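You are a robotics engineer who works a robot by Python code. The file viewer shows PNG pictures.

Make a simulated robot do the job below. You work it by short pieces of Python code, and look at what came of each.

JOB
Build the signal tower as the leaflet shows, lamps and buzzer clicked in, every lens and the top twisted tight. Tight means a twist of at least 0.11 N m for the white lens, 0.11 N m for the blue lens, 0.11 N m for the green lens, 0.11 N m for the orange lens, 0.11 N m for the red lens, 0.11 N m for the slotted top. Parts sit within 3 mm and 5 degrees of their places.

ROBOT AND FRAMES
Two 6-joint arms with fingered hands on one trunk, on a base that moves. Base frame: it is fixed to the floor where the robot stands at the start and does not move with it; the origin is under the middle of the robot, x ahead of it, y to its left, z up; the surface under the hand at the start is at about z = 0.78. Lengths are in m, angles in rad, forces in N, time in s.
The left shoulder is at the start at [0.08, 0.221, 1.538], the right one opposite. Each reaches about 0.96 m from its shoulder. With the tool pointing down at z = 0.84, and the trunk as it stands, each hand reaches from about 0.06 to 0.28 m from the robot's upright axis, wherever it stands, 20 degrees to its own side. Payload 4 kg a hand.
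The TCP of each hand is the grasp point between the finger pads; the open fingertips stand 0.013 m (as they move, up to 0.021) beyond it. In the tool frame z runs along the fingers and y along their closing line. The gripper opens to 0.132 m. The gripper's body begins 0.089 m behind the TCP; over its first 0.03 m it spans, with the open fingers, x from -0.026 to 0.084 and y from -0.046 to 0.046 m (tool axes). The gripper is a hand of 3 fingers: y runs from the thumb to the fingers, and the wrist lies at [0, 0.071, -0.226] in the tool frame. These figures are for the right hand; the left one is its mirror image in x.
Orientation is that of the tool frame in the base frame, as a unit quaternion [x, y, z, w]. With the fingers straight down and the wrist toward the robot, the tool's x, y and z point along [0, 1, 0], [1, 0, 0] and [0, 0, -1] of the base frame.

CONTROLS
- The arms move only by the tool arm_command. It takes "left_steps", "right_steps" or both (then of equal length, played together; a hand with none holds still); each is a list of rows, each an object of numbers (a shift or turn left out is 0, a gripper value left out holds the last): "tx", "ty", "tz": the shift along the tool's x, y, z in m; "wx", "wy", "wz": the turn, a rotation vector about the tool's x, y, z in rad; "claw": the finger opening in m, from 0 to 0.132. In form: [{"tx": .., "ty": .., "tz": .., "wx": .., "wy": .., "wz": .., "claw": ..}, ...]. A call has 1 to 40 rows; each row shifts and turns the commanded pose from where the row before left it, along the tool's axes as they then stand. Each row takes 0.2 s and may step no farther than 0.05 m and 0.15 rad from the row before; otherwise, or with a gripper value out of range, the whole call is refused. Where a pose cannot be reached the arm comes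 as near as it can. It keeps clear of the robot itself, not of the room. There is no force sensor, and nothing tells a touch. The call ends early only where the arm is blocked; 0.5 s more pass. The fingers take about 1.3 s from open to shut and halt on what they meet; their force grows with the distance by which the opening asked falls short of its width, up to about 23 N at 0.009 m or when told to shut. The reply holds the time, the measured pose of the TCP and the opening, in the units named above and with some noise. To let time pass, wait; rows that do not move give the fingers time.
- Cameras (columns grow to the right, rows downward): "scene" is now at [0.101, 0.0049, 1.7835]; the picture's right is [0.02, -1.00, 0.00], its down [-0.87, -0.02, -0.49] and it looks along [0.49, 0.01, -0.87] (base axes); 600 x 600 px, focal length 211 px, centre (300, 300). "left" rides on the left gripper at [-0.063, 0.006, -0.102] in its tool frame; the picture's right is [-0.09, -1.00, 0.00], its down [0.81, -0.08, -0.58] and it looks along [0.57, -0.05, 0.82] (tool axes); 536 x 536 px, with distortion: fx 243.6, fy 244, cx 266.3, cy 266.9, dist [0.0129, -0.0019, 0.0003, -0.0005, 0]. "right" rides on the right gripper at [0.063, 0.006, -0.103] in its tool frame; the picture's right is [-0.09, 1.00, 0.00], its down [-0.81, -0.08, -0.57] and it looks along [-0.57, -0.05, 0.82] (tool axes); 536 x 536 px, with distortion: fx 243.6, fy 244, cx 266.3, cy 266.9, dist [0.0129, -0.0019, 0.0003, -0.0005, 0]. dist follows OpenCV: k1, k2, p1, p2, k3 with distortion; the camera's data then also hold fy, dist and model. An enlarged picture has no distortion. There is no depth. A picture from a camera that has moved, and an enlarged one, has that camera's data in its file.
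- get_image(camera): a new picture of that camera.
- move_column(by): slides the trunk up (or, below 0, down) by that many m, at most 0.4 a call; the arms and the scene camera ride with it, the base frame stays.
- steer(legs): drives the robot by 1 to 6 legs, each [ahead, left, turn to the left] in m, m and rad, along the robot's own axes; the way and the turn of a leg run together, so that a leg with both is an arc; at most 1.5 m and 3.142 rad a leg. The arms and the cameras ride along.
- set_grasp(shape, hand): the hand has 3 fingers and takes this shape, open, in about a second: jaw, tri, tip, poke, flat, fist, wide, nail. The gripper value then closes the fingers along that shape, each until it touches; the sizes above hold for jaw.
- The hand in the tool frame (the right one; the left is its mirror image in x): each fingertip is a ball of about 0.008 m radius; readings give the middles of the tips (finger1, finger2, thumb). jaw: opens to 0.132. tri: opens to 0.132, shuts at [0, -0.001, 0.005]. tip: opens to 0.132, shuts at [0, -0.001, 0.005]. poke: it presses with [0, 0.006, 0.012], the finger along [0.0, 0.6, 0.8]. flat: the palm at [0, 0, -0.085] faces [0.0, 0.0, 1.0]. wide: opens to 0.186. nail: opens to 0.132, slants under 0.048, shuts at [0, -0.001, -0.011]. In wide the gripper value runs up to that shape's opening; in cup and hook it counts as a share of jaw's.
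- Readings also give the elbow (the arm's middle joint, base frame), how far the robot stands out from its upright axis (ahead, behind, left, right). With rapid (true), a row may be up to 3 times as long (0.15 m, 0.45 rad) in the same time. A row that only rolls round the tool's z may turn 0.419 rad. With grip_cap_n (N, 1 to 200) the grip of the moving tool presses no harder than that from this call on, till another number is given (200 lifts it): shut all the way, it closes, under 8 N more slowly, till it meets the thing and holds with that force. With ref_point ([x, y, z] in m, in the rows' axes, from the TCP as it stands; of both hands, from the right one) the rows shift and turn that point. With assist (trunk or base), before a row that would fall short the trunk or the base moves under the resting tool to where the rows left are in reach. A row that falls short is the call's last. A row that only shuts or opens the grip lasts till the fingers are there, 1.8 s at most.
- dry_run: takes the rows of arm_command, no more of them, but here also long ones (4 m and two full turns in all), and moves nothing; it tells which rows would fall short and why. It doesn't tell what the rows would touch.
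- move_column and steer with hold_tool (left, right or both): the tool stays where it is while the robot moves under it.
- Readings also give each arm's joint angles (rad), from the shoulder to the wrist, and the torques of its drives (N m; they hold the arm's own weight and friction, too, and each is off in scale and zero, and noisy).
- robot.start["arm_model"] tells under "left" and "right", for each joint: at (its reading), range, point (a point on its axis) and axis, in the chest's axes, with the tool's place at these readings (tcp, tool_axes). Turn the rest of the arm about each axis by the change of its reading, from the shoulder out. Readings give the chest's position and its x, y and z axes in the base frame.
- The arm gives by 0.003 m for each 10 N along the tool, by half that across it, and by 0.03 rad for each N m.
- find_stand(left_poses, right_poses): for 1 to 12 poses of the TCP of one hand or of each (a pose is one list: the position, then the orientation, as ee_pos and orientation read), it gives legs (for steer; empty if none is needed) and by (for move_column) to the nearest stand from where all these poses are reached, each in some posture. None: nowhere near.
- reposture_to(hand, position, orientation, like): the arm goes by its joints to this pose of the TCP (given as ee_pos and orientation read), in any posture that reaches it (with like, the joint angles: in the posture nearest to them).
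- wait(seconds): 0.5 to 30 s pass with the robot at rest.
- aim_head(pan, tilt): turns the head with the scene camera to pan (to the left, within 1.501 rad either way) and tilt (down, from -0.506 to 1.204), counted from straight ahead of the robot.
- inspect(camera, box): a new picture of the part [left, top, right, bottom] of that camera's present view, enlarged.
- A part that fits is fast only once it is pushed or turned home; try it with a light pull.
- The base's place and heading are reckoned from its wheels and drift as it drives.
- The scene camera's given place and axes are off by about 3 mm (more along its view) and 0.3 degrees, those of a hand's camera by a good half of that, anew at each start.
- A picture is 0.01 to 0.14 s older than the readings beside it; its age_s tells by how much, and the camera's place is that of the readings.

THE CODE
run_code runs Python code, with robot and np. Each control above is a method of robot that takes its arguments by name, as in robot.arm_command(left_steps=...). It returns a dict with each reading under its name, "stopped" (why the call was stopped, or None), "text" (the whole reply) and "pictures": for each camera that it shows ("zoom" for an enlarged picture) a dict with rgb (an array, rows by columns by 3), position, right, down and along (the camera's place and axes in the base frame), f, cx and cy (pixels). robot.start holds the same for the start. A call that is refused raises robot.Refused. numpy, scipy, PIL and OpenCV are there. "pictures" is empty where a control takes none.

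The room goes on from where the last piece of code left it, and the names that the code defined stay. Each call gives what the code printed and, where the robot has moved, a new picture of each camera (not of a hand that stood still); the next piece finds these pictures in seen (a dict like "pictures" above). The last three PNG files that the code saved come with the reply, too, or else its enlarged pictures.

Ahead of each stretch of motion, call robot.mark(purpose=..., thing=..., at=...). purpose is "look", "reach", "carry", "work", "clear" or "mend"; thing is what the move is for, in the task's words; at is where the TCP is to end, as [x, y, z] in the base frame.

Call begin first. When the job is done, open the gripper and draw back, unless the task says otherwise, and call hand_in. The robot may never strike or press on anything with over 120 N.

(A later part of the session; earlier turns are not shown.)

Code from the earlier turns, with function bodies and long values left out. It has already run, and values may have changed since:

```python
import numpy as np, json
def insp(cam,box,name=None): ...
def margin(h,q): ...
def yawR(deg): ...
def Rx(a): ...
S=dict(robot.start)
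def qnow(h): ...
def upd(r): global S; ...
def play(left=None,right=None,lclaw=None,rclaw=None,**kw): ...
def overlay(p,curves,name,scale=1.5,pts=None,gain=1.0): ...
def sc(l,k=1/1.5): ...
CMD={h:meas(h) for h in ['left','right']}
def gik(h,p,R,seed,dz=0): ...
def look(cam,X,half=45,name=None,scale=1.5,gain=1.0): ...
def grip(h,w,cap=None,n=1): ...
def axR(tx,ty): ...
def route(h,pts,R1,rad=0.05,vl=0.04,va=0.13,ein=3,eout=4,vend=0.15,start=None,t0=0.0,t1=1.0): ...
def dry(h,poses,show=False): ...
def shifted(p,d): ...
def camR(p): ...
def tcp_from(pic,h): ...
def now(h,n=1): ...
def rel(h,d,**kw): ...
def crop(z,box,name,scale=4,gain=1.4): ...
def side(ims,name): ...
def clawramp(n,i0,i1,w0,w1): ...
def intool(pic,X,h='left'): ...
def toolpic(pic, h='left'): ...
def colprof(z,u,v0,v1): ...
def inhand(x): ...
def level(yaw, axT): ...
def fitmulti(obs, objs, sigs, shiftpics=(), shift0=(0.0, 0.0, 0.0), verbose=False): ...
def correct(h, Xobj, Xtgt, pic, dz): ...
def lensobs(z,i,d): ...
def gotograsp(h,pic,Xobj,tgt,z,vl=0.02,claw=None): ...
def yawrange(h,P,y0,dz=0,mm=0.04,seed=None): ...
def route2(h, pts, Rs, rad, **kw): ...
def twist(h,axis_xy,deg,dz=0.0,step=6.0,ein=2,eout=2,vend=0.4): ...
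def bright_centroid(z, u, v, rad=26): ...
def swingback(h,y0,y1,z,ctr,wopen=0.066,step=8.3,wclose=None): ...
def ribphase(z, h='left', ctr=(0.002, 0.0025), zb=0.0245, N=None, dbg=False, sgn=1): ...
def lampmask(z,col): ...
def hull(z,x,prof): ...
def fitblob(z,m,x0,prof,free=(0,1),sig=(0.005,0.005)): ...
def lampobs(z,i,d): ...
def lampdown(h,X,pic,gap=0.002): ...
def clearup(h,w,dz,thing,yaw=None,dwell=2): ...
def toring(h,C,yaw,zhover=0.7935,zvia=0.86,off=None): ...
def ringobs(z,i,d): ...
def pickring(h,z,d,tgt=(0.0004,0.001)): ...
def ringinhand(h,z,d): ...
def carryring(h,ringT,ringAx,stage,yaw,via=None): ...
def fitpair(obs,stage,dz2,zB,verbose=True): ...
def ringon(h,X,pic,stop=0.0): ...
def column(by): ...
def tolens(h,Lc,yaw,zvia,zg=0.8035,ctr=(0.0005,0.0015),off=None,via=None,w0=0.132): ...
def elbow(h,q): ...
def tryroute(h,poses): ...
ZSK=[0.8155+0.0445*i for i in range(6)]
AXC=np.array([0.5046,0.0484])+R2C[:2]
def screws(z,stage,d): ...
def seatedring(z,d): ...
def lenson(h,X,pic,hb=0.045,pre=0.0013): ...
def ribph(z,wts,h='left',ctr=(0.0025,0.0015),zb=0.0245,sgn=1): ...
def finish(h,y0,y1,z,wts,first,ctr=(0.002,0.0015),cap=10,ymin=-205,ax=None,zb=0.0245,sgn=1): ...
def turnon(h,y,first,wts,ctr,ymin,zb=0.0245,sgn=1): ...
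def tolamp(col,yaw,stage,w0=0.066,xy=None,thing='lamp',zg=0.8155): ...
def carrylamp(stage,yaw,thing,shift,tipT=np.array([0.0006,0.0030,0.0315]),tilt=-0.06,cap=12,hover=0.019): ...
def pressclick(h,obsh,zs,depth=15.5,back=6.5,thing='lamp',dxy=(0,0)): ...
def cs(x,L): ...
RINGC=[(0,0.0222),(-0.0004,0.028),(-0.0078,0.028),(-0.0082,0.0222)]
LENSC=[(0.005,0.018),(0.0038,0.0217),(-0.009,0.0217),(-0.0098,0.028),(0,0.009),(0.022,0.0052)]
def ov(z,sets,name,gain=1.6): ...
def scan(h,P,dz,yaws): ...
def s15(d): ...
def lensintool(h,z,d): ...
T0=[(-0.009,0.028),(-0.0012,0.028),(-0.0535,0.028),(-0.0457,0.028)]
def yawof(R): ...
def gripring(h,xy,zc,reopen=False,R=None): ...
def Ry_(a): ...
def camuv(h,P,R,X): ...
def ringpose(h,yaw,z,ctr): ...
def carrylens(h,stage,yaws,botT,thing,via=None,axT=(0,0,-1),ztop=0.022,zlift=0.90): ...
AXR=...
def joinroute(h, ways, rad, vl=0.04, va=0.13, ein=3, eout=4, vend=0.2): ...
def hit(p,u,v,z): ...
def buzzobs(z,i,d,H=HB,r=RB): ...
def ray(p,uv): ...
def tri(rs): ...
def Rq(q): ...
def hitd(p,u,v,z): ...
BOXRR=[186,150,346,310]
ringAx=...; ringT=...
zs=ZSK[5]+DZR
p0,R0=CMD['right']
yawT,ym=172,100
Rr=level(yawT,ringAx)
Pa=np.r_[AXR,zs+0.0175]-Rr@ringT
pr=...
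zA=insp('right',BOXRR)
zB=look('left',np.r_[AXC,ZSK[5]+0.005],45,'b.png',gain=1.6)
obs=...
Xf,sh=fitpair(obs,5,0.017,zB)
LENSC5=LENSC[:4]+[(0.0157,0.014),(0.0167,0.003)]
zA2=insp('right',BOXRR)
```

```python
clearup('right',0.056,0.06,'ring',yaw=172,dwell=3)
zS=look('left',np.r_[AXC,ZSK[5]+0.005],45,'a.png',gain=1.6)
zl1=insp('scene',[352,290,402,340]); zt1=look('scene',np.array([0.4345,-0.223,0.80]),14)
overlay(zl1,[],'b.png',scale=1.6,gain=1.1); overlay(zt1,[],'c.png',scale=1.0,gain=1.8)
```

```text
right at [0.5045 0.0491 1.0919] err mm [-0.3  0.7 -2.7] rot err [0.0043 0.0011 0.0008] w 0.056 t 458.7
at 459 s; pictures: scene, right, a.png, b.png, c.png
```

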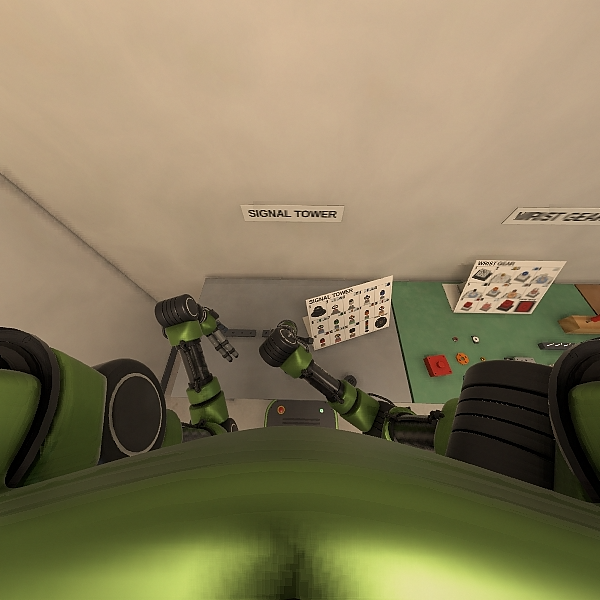

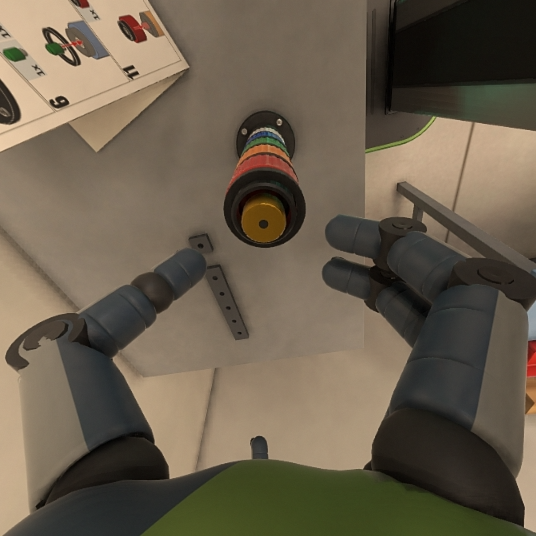

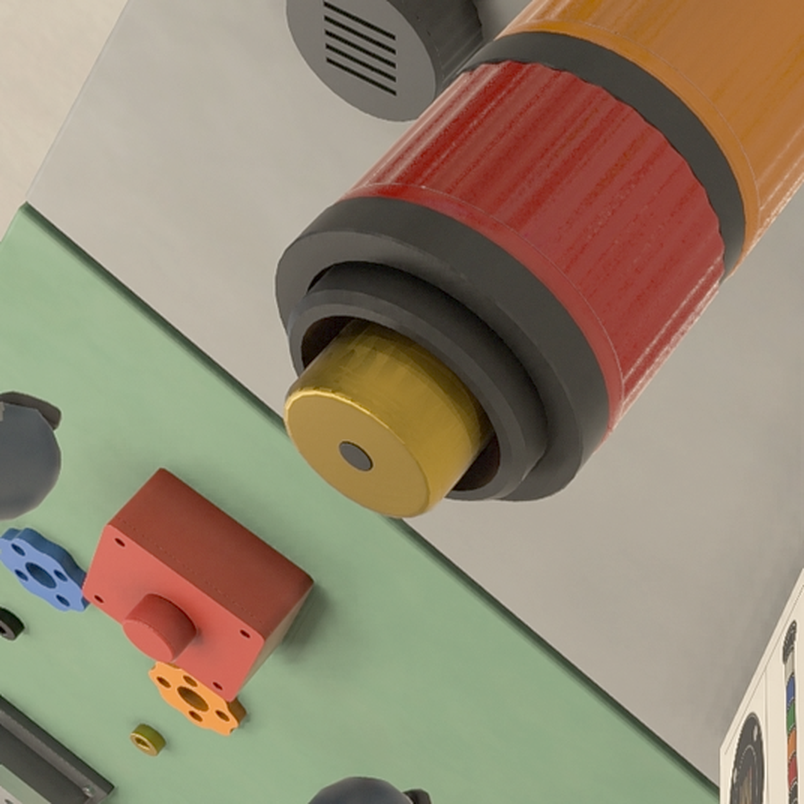

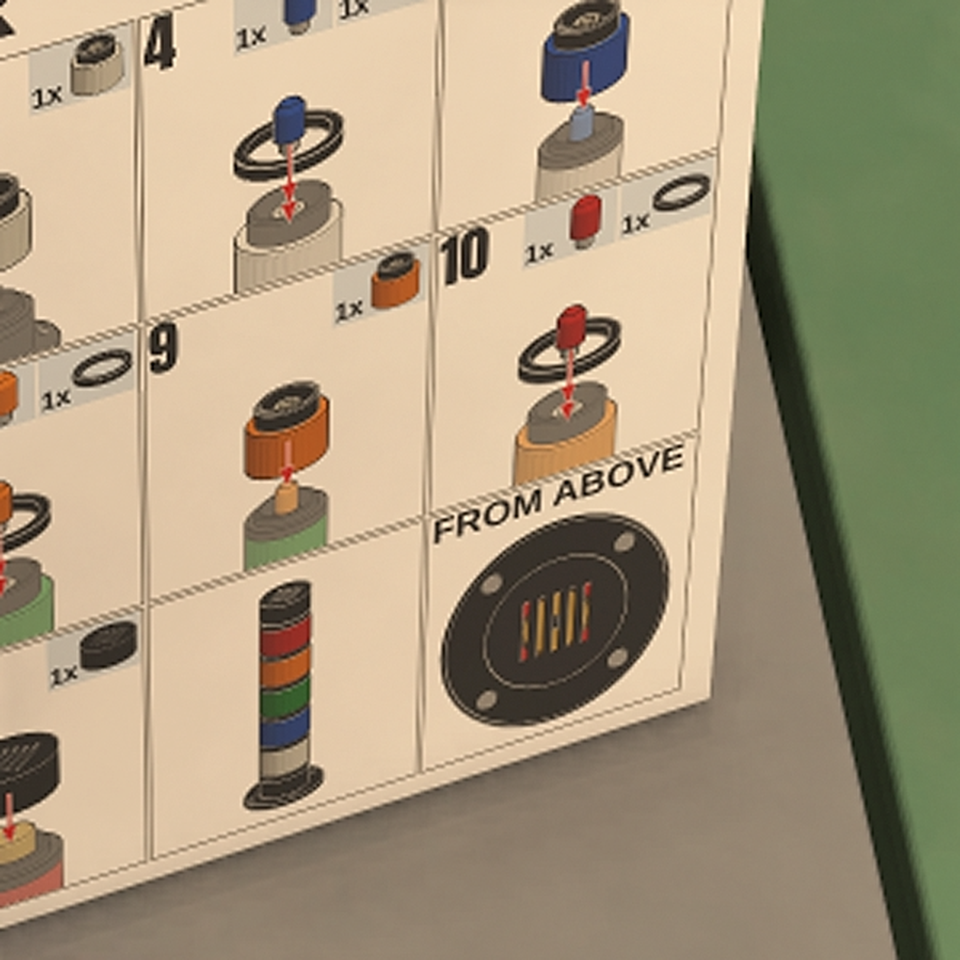

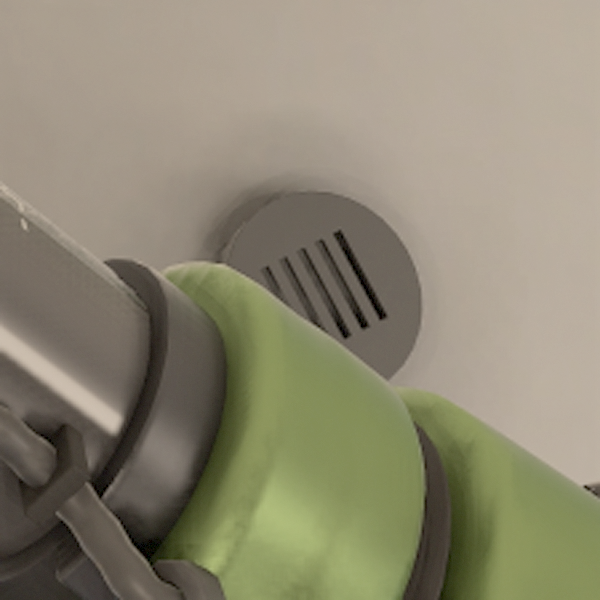

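```python
a_s=hit(zt1,339,232,0.7995); b_s=hit(zt1,383,319,0.7995); print(a_s,b_s,'scene slot angle',np.degrees(np.arctan2(*(a_s-b_s)[1::-1])))
a_s=hit(zS,324/1.5,4/1.5,0.7995); b_s=hit(zS,395/1.5,38/1.5,0.7995); print(a_s,b_s,'left slot angle',np.degrees(np.arctan2(*(b_s-a_s)[1::-1])), 'centre',hit(zS,361/1.5,48/1.5,0.7995))
print('scene centre',hit(zt1,320,292,0.7995))
def rangeT(h,axis,zc_,Q,y0=175,mm=0.05):
    q0,e=gik(h,np.r_[axis,zc_],yawR(y0)@Q,qnow(h)); out=[]
    for s in (-1,1):
        q=q0;y=y0
        while True:
            q2,e=gik(h,np.r_[axis,zc_],yawR(y+s)@Q,q)
            if e>1e-3 or margin(h,q2)<mm: break
            q=q2;y+=s
        out.append(y)
    return out
for ty in (0,-0.08,-0.14,-0.2):
    print(ty,[(tx,rangeT('right',AXR,1.066,Ry_(ty)@Rx(tx))) for tx in (-0.06,0,0.06)],'hover',rangeT('right',AXR,1.10,Ry_(ty)))
```

```text
[ 0.4526 -0.2352  0.7995] [ 0.429  -0.2454  0.7995] scene slot angle 23.441143010236424
[ 0.4122 -0.2239  0.7995] [ 0.4357 -0.2125  0.7995] left slot angle 25.760715335244125 centre [ 0.4291 -0.2284  0.7995]
scene centre [ 0.436  -0.2281  0.7995]
0 [(-0.06, [137, 218]), (0, [138, 218]), (0.06, [139, 219])] hover [145, 218]
-0.08 [(-0.06, [132, 216]), (0, [133, 217]), (0.06, [135, 218])] hover [140, 217]
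-0.14 [(-0.06, [128, 215]), (0, [130, 216]), (0.06, [132, 217])] hover [136, 216]
-0.2 [(-0.06, [124, 214]), (0, [126, 215]), (0.06, [128, 215])] hover [133, 215]
at 459 s; pictures: none, as the robot has not moved
```

```python
QT=Ry_(-0.15); Rg=yawR(83)@QT
tipc=np.array([0.0,0.0011,0.011])     # the middle between the fingertips, tool frame
Ct=np.array([0.4355,-0.224,0.7779+0.016]); Pg=Ct-Rg@tipc; print(Pg)
robot.mark(purpose='reach',thing='slotted top',at=Pg.tolist())
pr=joinroute('right',[(np.array([0.49,-0.07,1.095]),yawR(150)@Ry_(-0.04)),(np.r_[Pg[:2],0.93],yawR(88)@QT),(Pg,Rg)],[0.06,0.05],eout=5,vend=0.12); t=tryroute('right',pr); print(t)
if t[3].startswith('every'):
    upd(robot.set_grasp(shape='jaw',hand='right'))
    play(right=pr,rclaw=clawramp(len(pr),4,9,0.132,0.08),grip_cap_n=200)
    zA=insp('right',[186,150,346,310]); overlay(zA,[],'a.png',gain=1.8); zB=look('left',np.array([0.434,-0.226,0.79]),20,'b.png',gain=1.8)
```

```text
[ 0.4337 -0.2249  0.8048]
(18, 0.28, np.float64(0.225), 'every row is in reach')
right at [ 0.4348 -0.2254  0.803 ] err mm [ 1.1 -0.5 -1.8] rot err [-0.0007 -0.0004 -0.0023] w 0.0789 t 463.9
at 464 s; pictures: scene, right, a.png, b.png
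```

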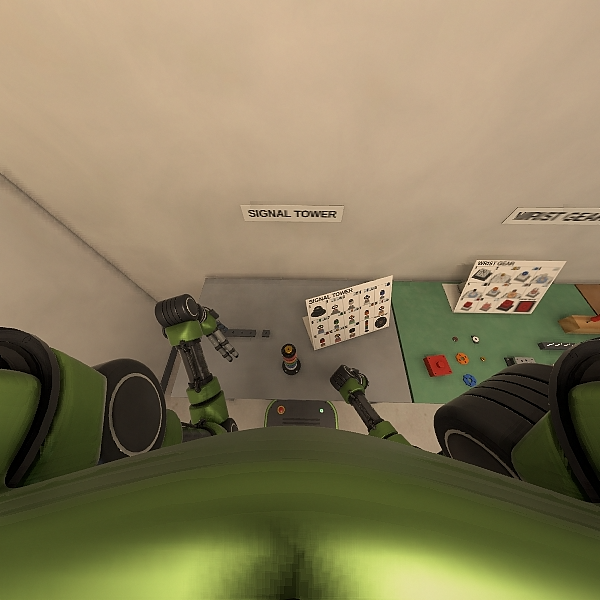

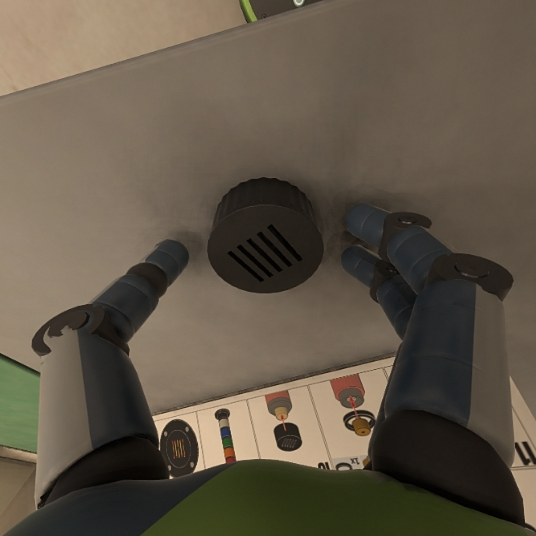

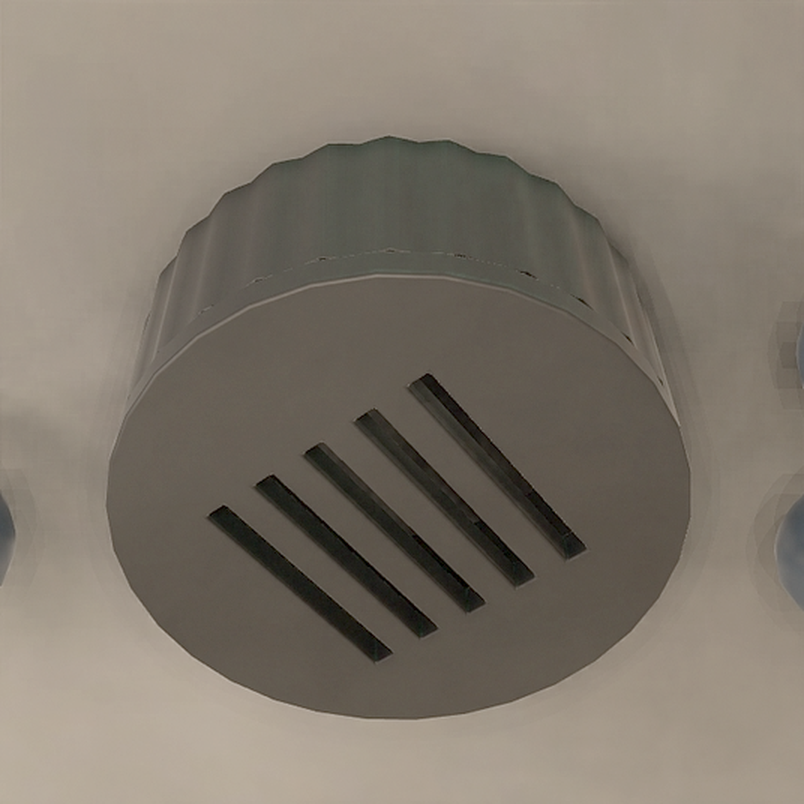

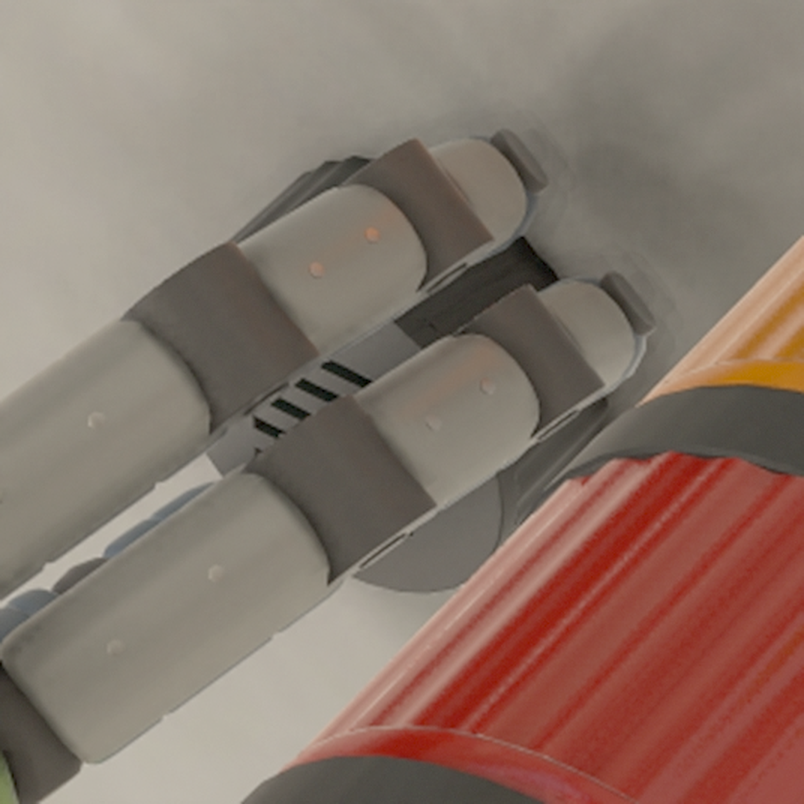

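```python
def topobs(z,i,d,H=0.024):
    key=dict(top=(0,0.028),bot=(-H,0.028),c=(0,0))
    return [(z,i)+key[n]+(sc(v),) for n,v in d.items()]
pc,Rc=tcp_from(zA,'right')
dT=dict(top=[(107,497),(691,497),(400,275),(400,720),(155,372),(640,370),(195,655),(610,652)],bot=[(389,136),(186,230),(600,222)])
for H in (0.022,0.024,0.026):
    X,_=fitmulti(topobs(zA,0,dT,H),[[pc[0],pc[1],0.803,0,0]],[[.01,.01,.01,.002,.002]]); print(H,X[0],intool(zA,X[0][:3],'right'))
def slotang(z,zc_,pairs):
    a=[]
    for p_,q_ in pairs:
        A_=hit(z,p_[0]/1.5,p_[1]/1.5,zc_); B_=hit(z,q_[0]/1.5,q_[1]/1.5,zc_); a.append((np.degrees(np.arctan2(*(B_-A_)[1::-1]))+90)%180-90)
    return np.round(a,1)
print(slotang(zA,X[0][2],[((207,516),(376,662)),((429,373),(586,548)),((304,452),(468,613))]))
```

```text
rms 3.95 shift [0. 0. 0.]
0.022 [ 0.4346 -0.2238  0.8044  0.0025 -0.0013] [-0.0003 -0.     -0.0034]
rms 2.17 shift [0. 0. 0.]
0.024 [ 0.4348 -0.2239  0.8043  0.0023 -0.0015] [-0.0004 -0.0001 -0.0032]
rms 1.0 shift [0. 0. 0.]
0.026 [ 0.4352 -0.224   0.804   0.0009 -0.0013] [-0.0008 -0.0001 -0.0029]
[25.  25.1 24.5]
at 464 s; pictures: none, as the robot has not moved
```

```python
HT=0.026
p0,R0=CMD['right']; sft=yawR(83)@np.array([0.0019,0.0003,0]); P=p0+sft
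play(right=[(P,R0)]*6,rclaw=[0.0],grip_cap_n=12); print(S['right_fingertips'])
zA=insp('right',[186,150,346,310]); overlay(zA,[],'a.png',gain=1.8)
downT=QT.T@np.array([0,0,1.]); topT=np.array([-0.0008,-0.0001,-0.0029])-R0.T@sft; botT=topT+HT*downT
zs=1.041; R1=yawR(209)@QT; R2=yawR(214)@QT
Ph=np.r_[AXR,zs+0.017+0.015]-R1@botT; Pa=np.r_[AXR,zs+0.0095]-R2@botT
for ya,yb in ((95,165),(105,170),(115,175)):
    pr=joinroute('right',[(np.r_[P[:2],0.89],yawR(ya)@QT),(np.array([0.485,-0.09,Ph[2]]),yawR(yb)@QT),(Ph,R1),(Pa,R2)],[0.05,0.07,0.012],eout=5,vend=0.1)
    worst=min(max(np.linalg.norm((p+R@botT)[:2]-AXR)-0.056,(p+R@botT)[2]-zs-0.017) for p,R in pr if np.linalg.norm((p+R@botT)[:2]-AXR)>0.006)
    print(ya,yb,tryroute('right',pr),round(worst,4))
```

```text
right at [ 0.4333 -0.2223  0.803 ] err mm [ 1.4  2.1 -1.8] rot err [-0.0007 -0.0004 -0.0023] w 0.0487 t 466.4
[[0.0119, 0.0316, 0.0054], [-0.0121, 0.0319, 0.005], [0.0, -0.0321, 0.0036]]
95 165 (22, 0.09, np.float64(0.25), 'every row is in reach') 0.015
105 170 (22, 0.09, np.float64(0.25), 'every row is in reach') 0.015
115 175 (22, 0.09, np.float64(0.25), 'every row is in reach') 0.015
at 466 s; pictures: scene, right, a.png
```

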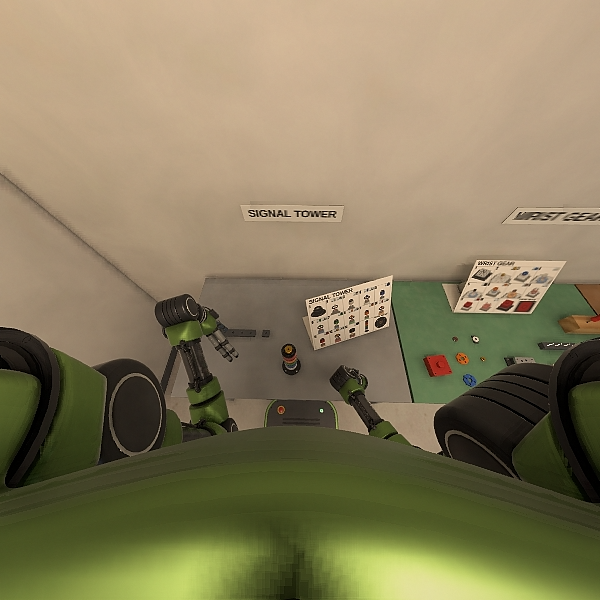

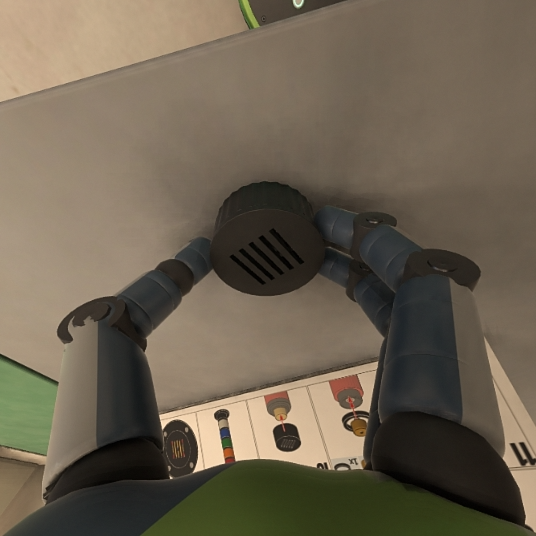

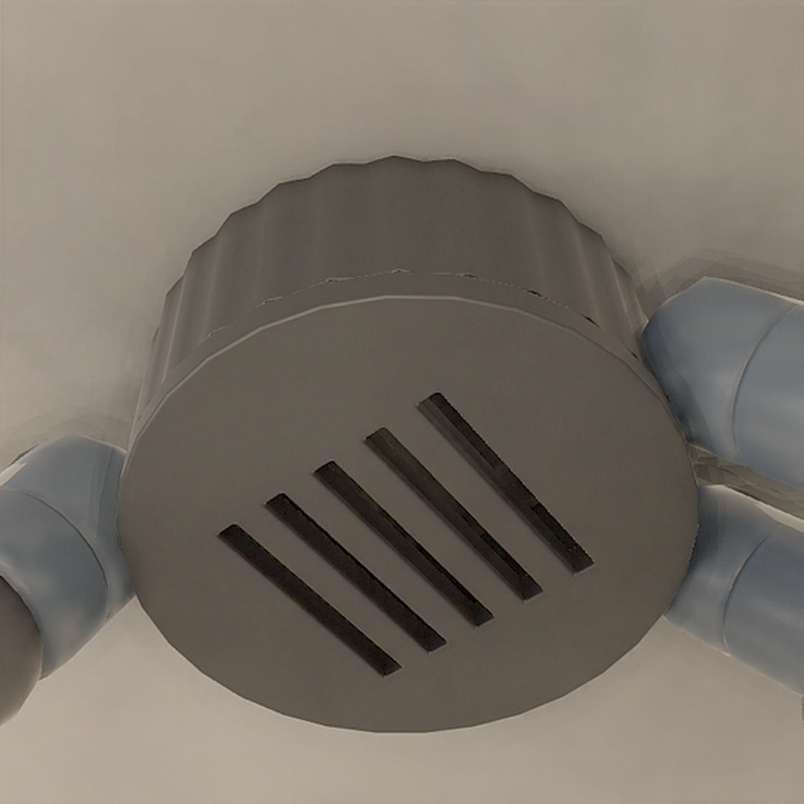

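```python
pr=joinroute('right',[(np.r_[P[:2],0.89],yawR(98)@QT),(np.array([0.485,-0.09,Ph[2]]),yawR(168)@QT),(Ph,R1),(Pa,R2)],[0.05,0.07,0.012],eout=5,vend=0.1)
robot.mark(purpose='carry',thing='slotted top',at=(Pa-[0,0,0.008]).tolist())
if dry('right',pr):
    play(right=pr); print(S['right_fingertips'])
    zA=insp('right',[171,120,361,310]); overlay(zA,[],'a.png',gain=1.8); zB=look('left',np.r_[AXC,ZSK[5]+0.01],45,'b.png',gain=1.8)
```

```text
right at [0.508  0.0481 1.0716] err mm [ 0.7  0.2 -1.9] rot err [ 0.0013  0.0037 -0.0045] w 0.0481 t 471.7
[[0.0119, 0.0316, 0.0054], [-0.0121, 0.0319, 0.005], [0.0, -0.0321, 0.0036]]
at 472 s; pictures: scene, right, a.png, b.png
```

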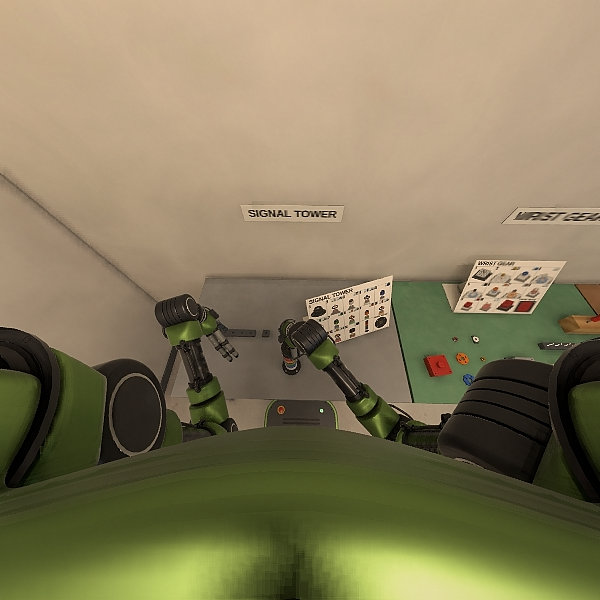

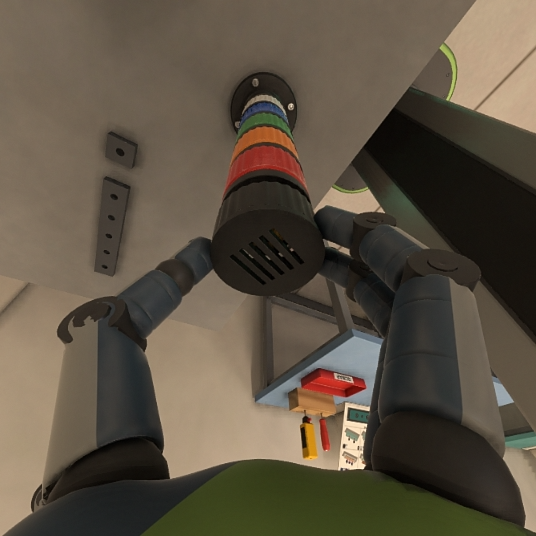

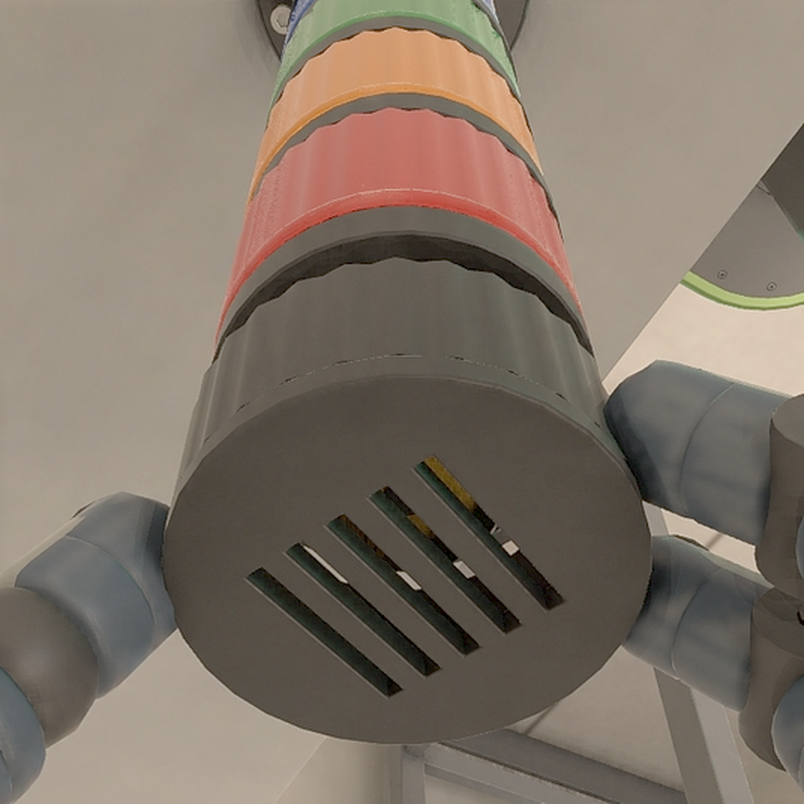

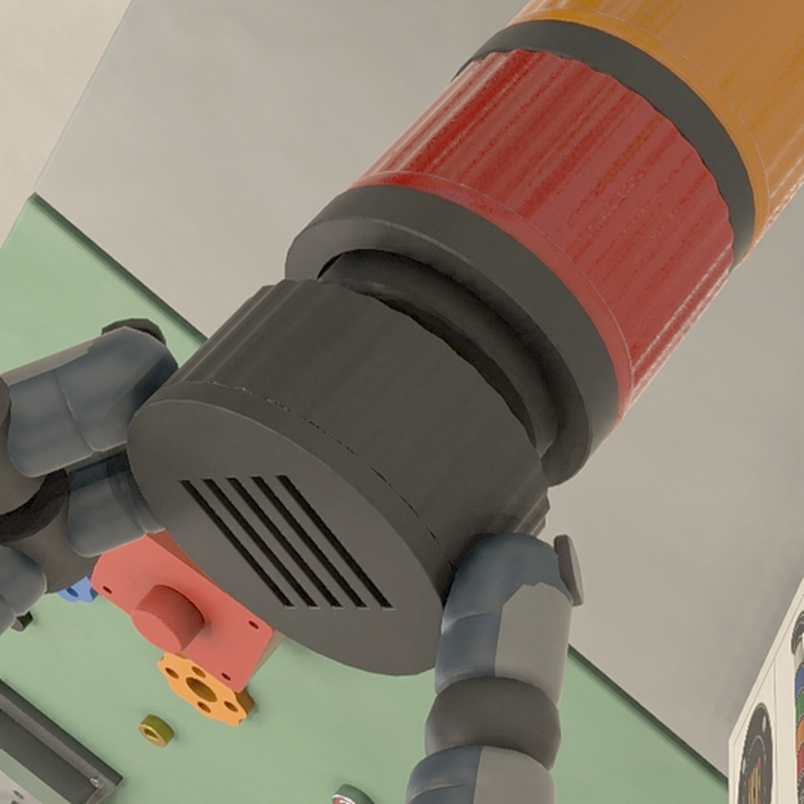

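```python
obs=seatedring(zA,dict(b=[(405,206)],t=[(405,231)]))+[(zA,0,-0.0535,0.028,sc([(400,93)])),(zA,0,-0.045,0.028,sc([(395,107)])),(zA,0,-0.098,0.028,sc([(395,16)])),(zA,0,-0.0098,0.028,sc([(216,345),(592,335)]))]+screws(zA,5,{(1,1):(283,18)})
obs+=topobs(zA,1,dict(top=[(164,560),(653,545),(410,376),(405,744),(235,690),(580,685)],bot=[(398,257)]),HT)
obs+=seatedring(zB,dict(b=[(385,184),(617,400),(520,241)],t=[(287,265),(360,216),(590,440)]))+lensobs(zB,0,dict(bot=[(520,49),(733,245)]))
obs+=topobs(zB,1,dict(top=[(127,440),(400,675),(180,400)],bot=[(300,280),(549,500),(430,332)],c=[(285,542)]),HT)
Xf,sh=fitpair(obs,5,0.0355,zB)
TC=[(0,0.028),(-HT,0.028)]
ov(zA,[(cs(Xf[0],T0),'yellow'),(cs(Xf[1],TC),'cyan')],'a.png',1.8); ov(shifted(zB,sh),[(cs(Xf[0],T0),'yellow'),(cs(Xf[1],TC),'cyan')],'b.png',1.8)
print('bottom offset',(Xf[1][:3]-HT*axR(*Xf[1][3:])[:,2]-Xf[0][:3])*1000)
print(slotang(zA,Xf[1][2],[((246,578),(388,698)),((436,456),(567,602))]))
```

```text
(0, -0.009, 0.028) [-1.1]
(0, -0.0012, 0.028) [-0.8]
(0, -0.0535, 0.028) [-0.5]
(0, -0.045, 0.028) [2.3]
(0, -0.098, 0.028) [0.2]
(0, -0.0098, 0.028) [1.4 2. ]
(0, -0.253, (0.0262, 0.0262)) [-0.2  0.2]
(1, 0, 0.028) [-0.1 -0.1 -0.7  0.7 -0.7 -1.4]
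(1, -0.026, 0.028) [0.1]
(0, -0.009, 0.028) [ 0.1 -0.5  0.2]
(0, -0.0012, 0.028) [-0.5  0.2 -0.4]
(0, -0.045, 0.028) [-0.2  0.9]
(1, 0, 0.028) [-0.1 -0.5 -0.8]
(1, -0.026, 0.028) [-0.2  0.3 -0.5]
(1, 0, 0) [0.6 0.6]
rms 0.8 shift [0.0013 0.0091 0.0041]
[[ 0.504   0.0533  1.0377 -0.0027  0.0053]
 [ 0.5052  0.0517  1.0749 -0.0042  0.0009]] offset mm [ 1.1716 -1.6424 37.2452]
bottom offset [ 1.2798 -1.665  11.2454]
[-23.8 -24.1]
at 472 s; pictures: a.png, b.png
```

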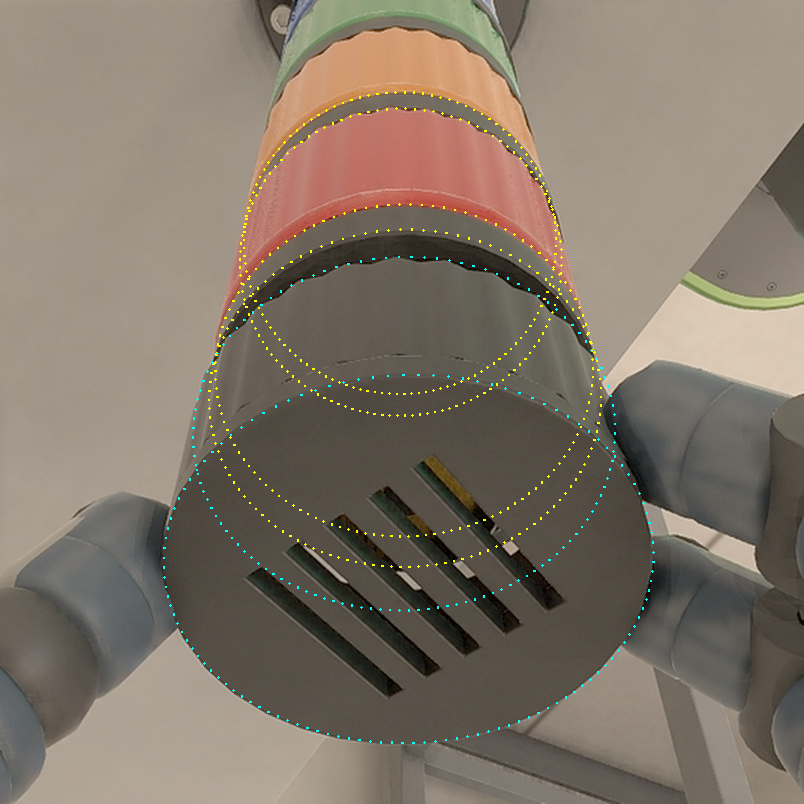

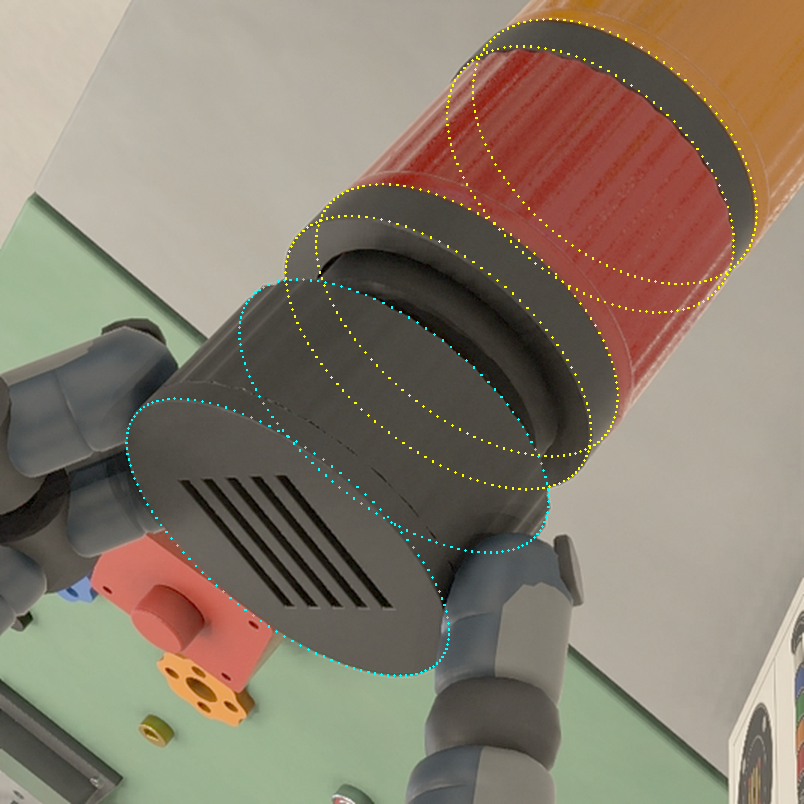

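```python
axC,de=lenson('right',Xf,zA,hb=HT); print(axC,de)
zA2=insp('right',[171,120,361,310]); overlay(zA2,[],'a.png',gain=1.8); zB2=look('left',np.r_[AXC,ZSK[5]+0.01],45,'b.png',gain=1.8)
```

```text
move [-1.2469  1.7648 -0.9967]
right at [0.5077 0.0497 1.0623] err mm [ 1.6  0.  -0.2] rot err [ 0.0039  0.0032 -0.0044] w 0.0479 t 473.8
z error change mm 1.7 [-0.13, 5.08, -0.07, 6.07, 0.45, 0.5, -0.09]
[0.5043 0.0509] 0.0016719183414519723
at 474 s; pictures: scene, right, a.png, b.png
```

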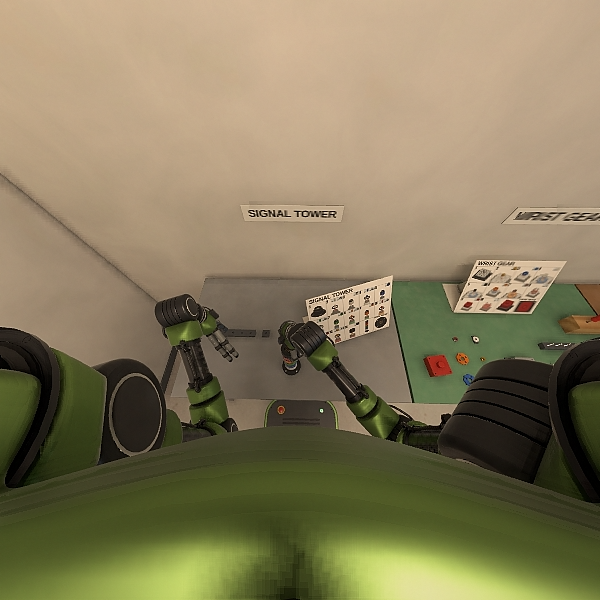

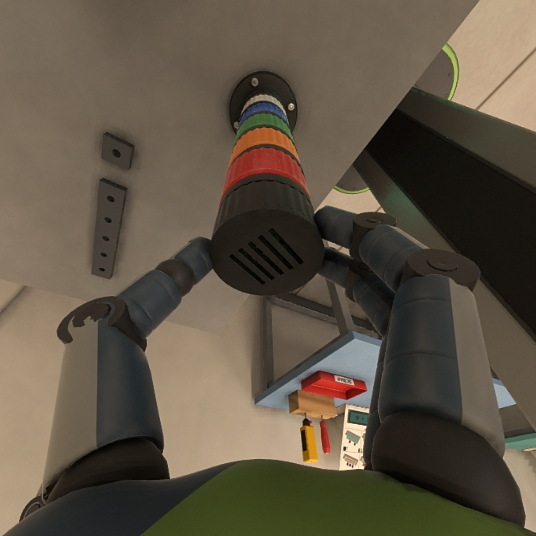

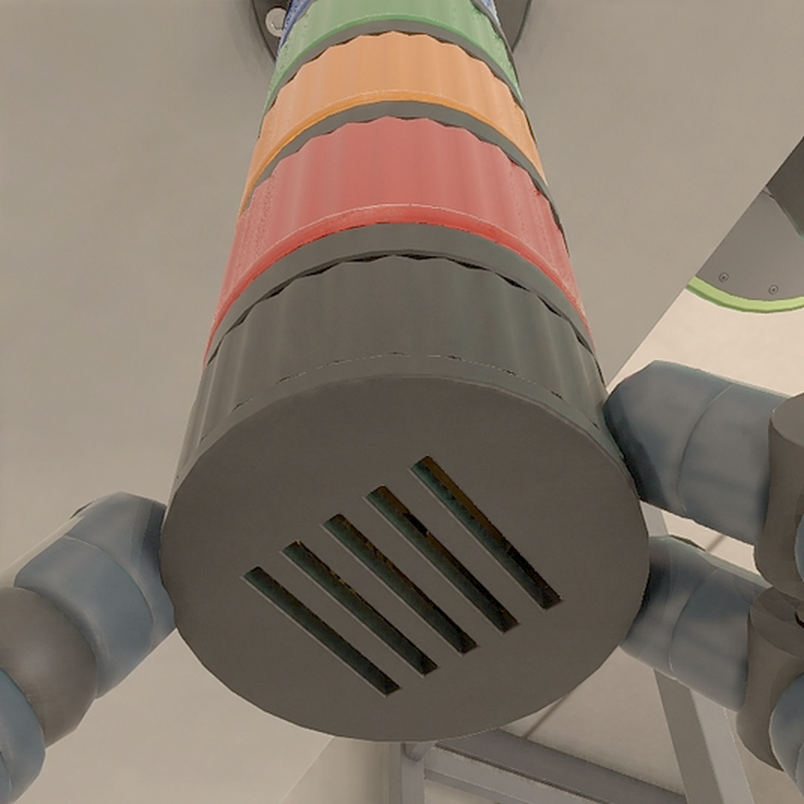

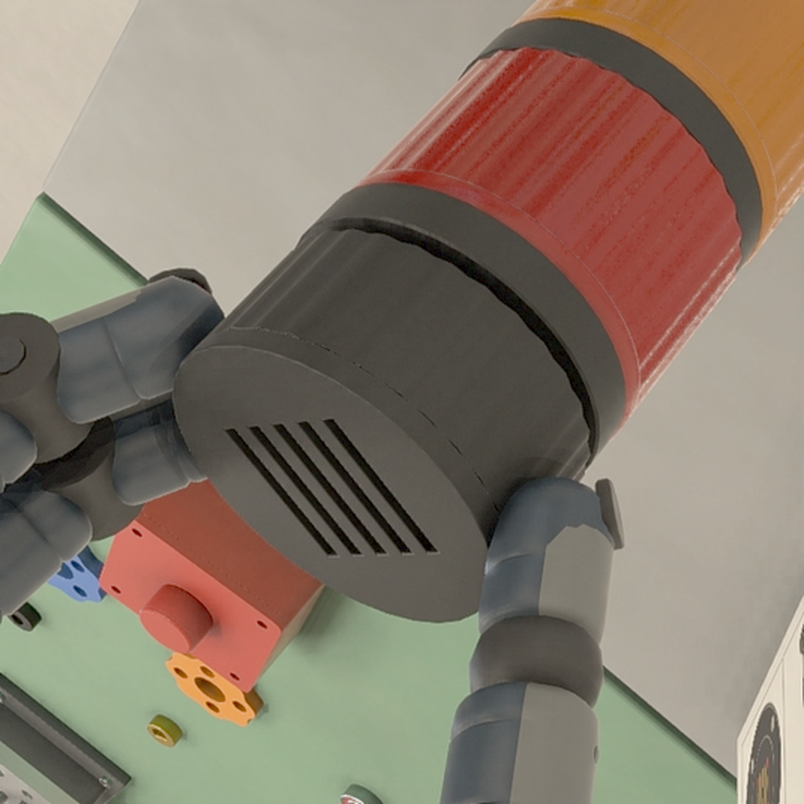

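```python
axT_=0.5*(axC+AXR)
robot.mark(purpose='work',thing='slotted top',at=CMD['right'][0].tolist())
for deg in (88,87,86,85,84,82):
    poses=twist('right',axT_,-deg,dz=-0.0012,step=8); t=tryroute('right',poses); print(deg,t)
    if t[1]>=0.045 and t[3].startswith('every'): break
play(right=poses); print(S['right_joint torques'],S['right_fingertips']); DEG1=deg
zA=insp('right',[171,120,361,310]); overlay(zA,[],'a.png',gain=1.8); zB=look('left',np.r_[AXC,ZSK[5]+0.01],45,'b.png',gain=1.8)
```

```text
88 (13, 0.03, np.float64(0.204), 'every row is in reach')
87 (13, 0.04, np.float64(0.205), 'every row is in reach')
86 (13, 0.05, np.float64(0.207), 'every row is in reach')
right at [0.506  0.0486 1.0612] err mm [ 1.4 -1.1 -0.1] rot err [ 0.0013 -0.0019  0.0008] w 0.0483 t 476.9
[-0.94, 9.2, 0.13, 5.77, 0.46, 0.72, 0.09] [[0.0115, 0.0308, 0.0055], [-0.0126, 0.0316, 0.0055], [0.0007, -0.033, 0.0038]]
at 477 s; pictures: scene, right, a.png, b.png
```

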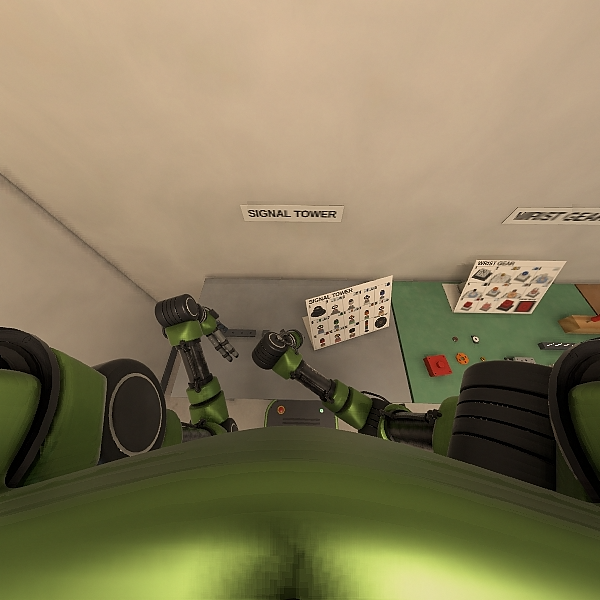

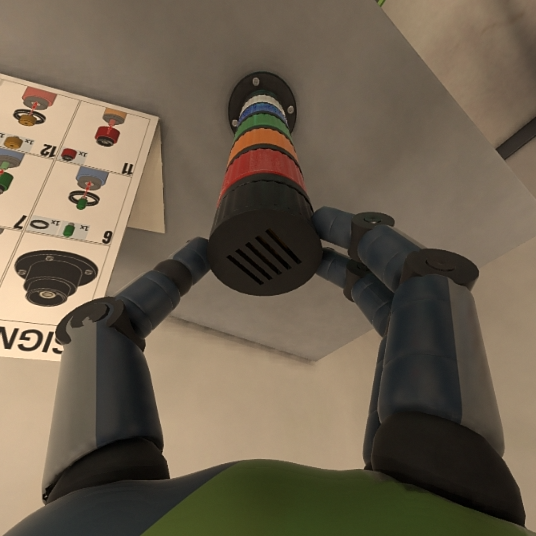

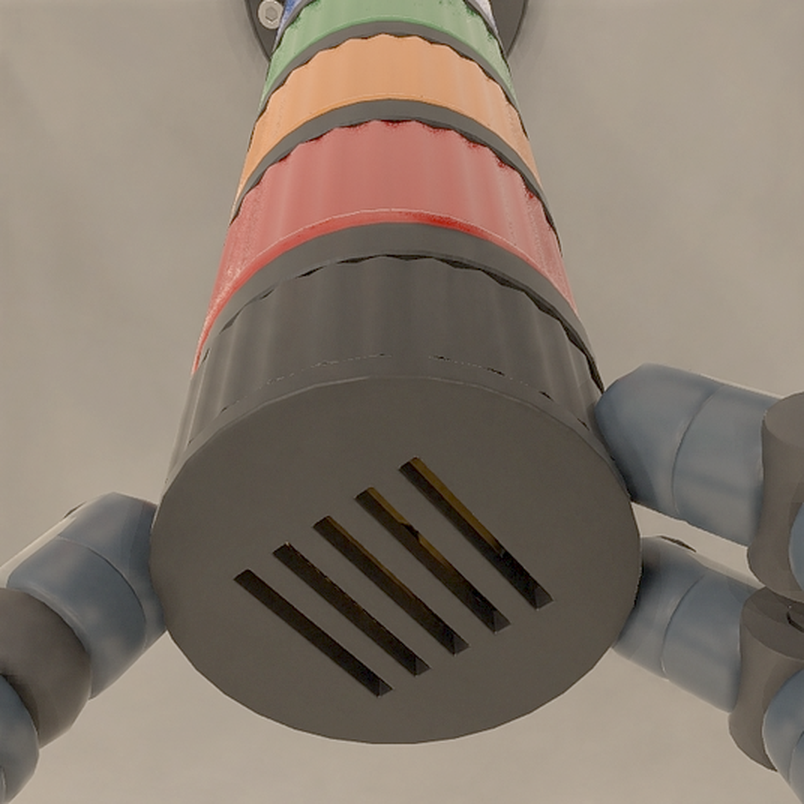

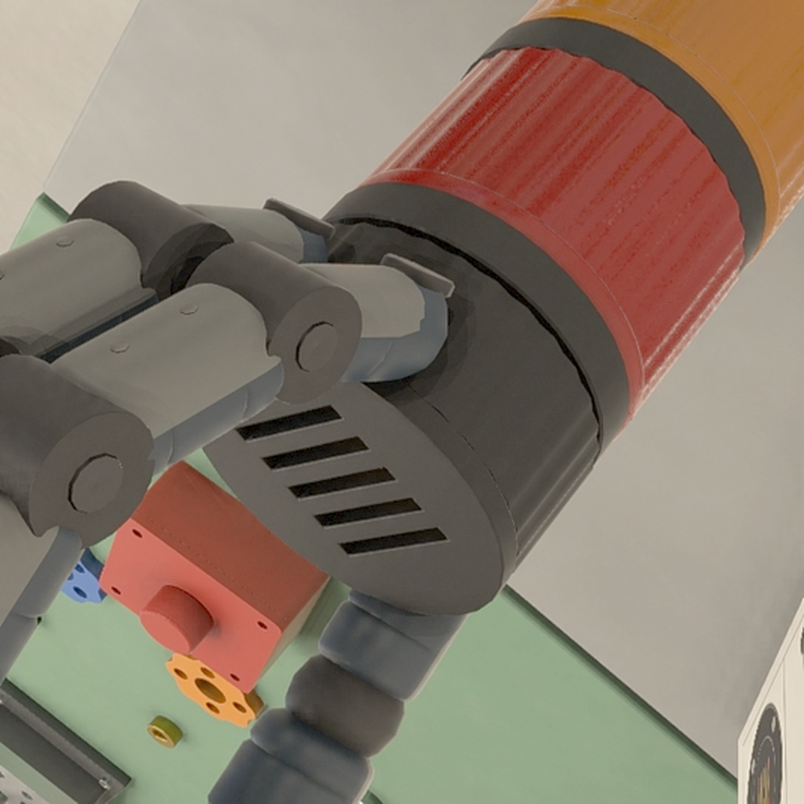

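```python
ZT=Xf[0][2]+HT
print('slots now',slotang(zA,ZT+0.001,[((234,578),(379,698)),((418,457),(552,601))]))
p0,R0=CMD['right']; CMD_save=CMD['right']; st=(p0+[0,0,0.0015],R0)
CMD['right']=st; back=twist('right',axT_,86,step=8.3,vend=0.5); CMD['right']=CMD_save
poses=[st,st]+back; t=tryroute('right',poses); print(t)
if t[3].startswith('every') and t[1]>0.03:
    play(right=poses,rclaw=[0.065]); grip('right',0.0,cap=10); print(S['right_joint torques'])
    z0=insp('right',[171,120,361,310]); overlay(z0,[],'c.png',gain=1.8)
    play(right=twist('right',axT_,-78,dz=-0.0011,step=7,vend=0.5)); print(S['right_joint torques'],S['right_fingertips'])
    zA=insp('right',[171,120,361,310]); overlay(zA,[],'a.png',gain=1.8); zB=look('left',np.r_[AXC,ZSK[5]+0.01],45,'b.png',gain=1.8)
```

```text
slots now [70.8 70.7]
(14, 0.04, np.float64(0.205), 'every row is in reach')
right at [0.5062 0.0502 1.0608] err mm [ 0.1  0.5 -2. ] rot err [0.0049 0.0001 0.0008] w 0.0644 t 480.2
right grip w 0.0495 tips [[0.0121, 0.0331, 0.0048], [-0.0122, 0.0331, 0.0052], [-0.0005, -0.0328, 0.0032]] at [0.5063 0.0499 1.0607] err [ 0.2  0.2 -2.1] t 481.7
[-0.05, 5.47, 0.24, 7.03, 0.14, 0.55, -0.15]
right at [0.5058 0.0501 1.0587] err mm [ 1.1  0.5 -3. ] rot err [ 0.0025 -0.0077 -0.0013] w 0.0494 t 484.9
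[-0.58, 7.62, 0.33, 6.47, 0.5, -0.21, -0.14] [[0.0123, 0.031, 0.0053], [-0.0123, 0.0302, 0.0047], [-0.0003, -0.0343, 0.0041]]
at 485 s; pictures: scene, right, c.png, a.png, b.png
```

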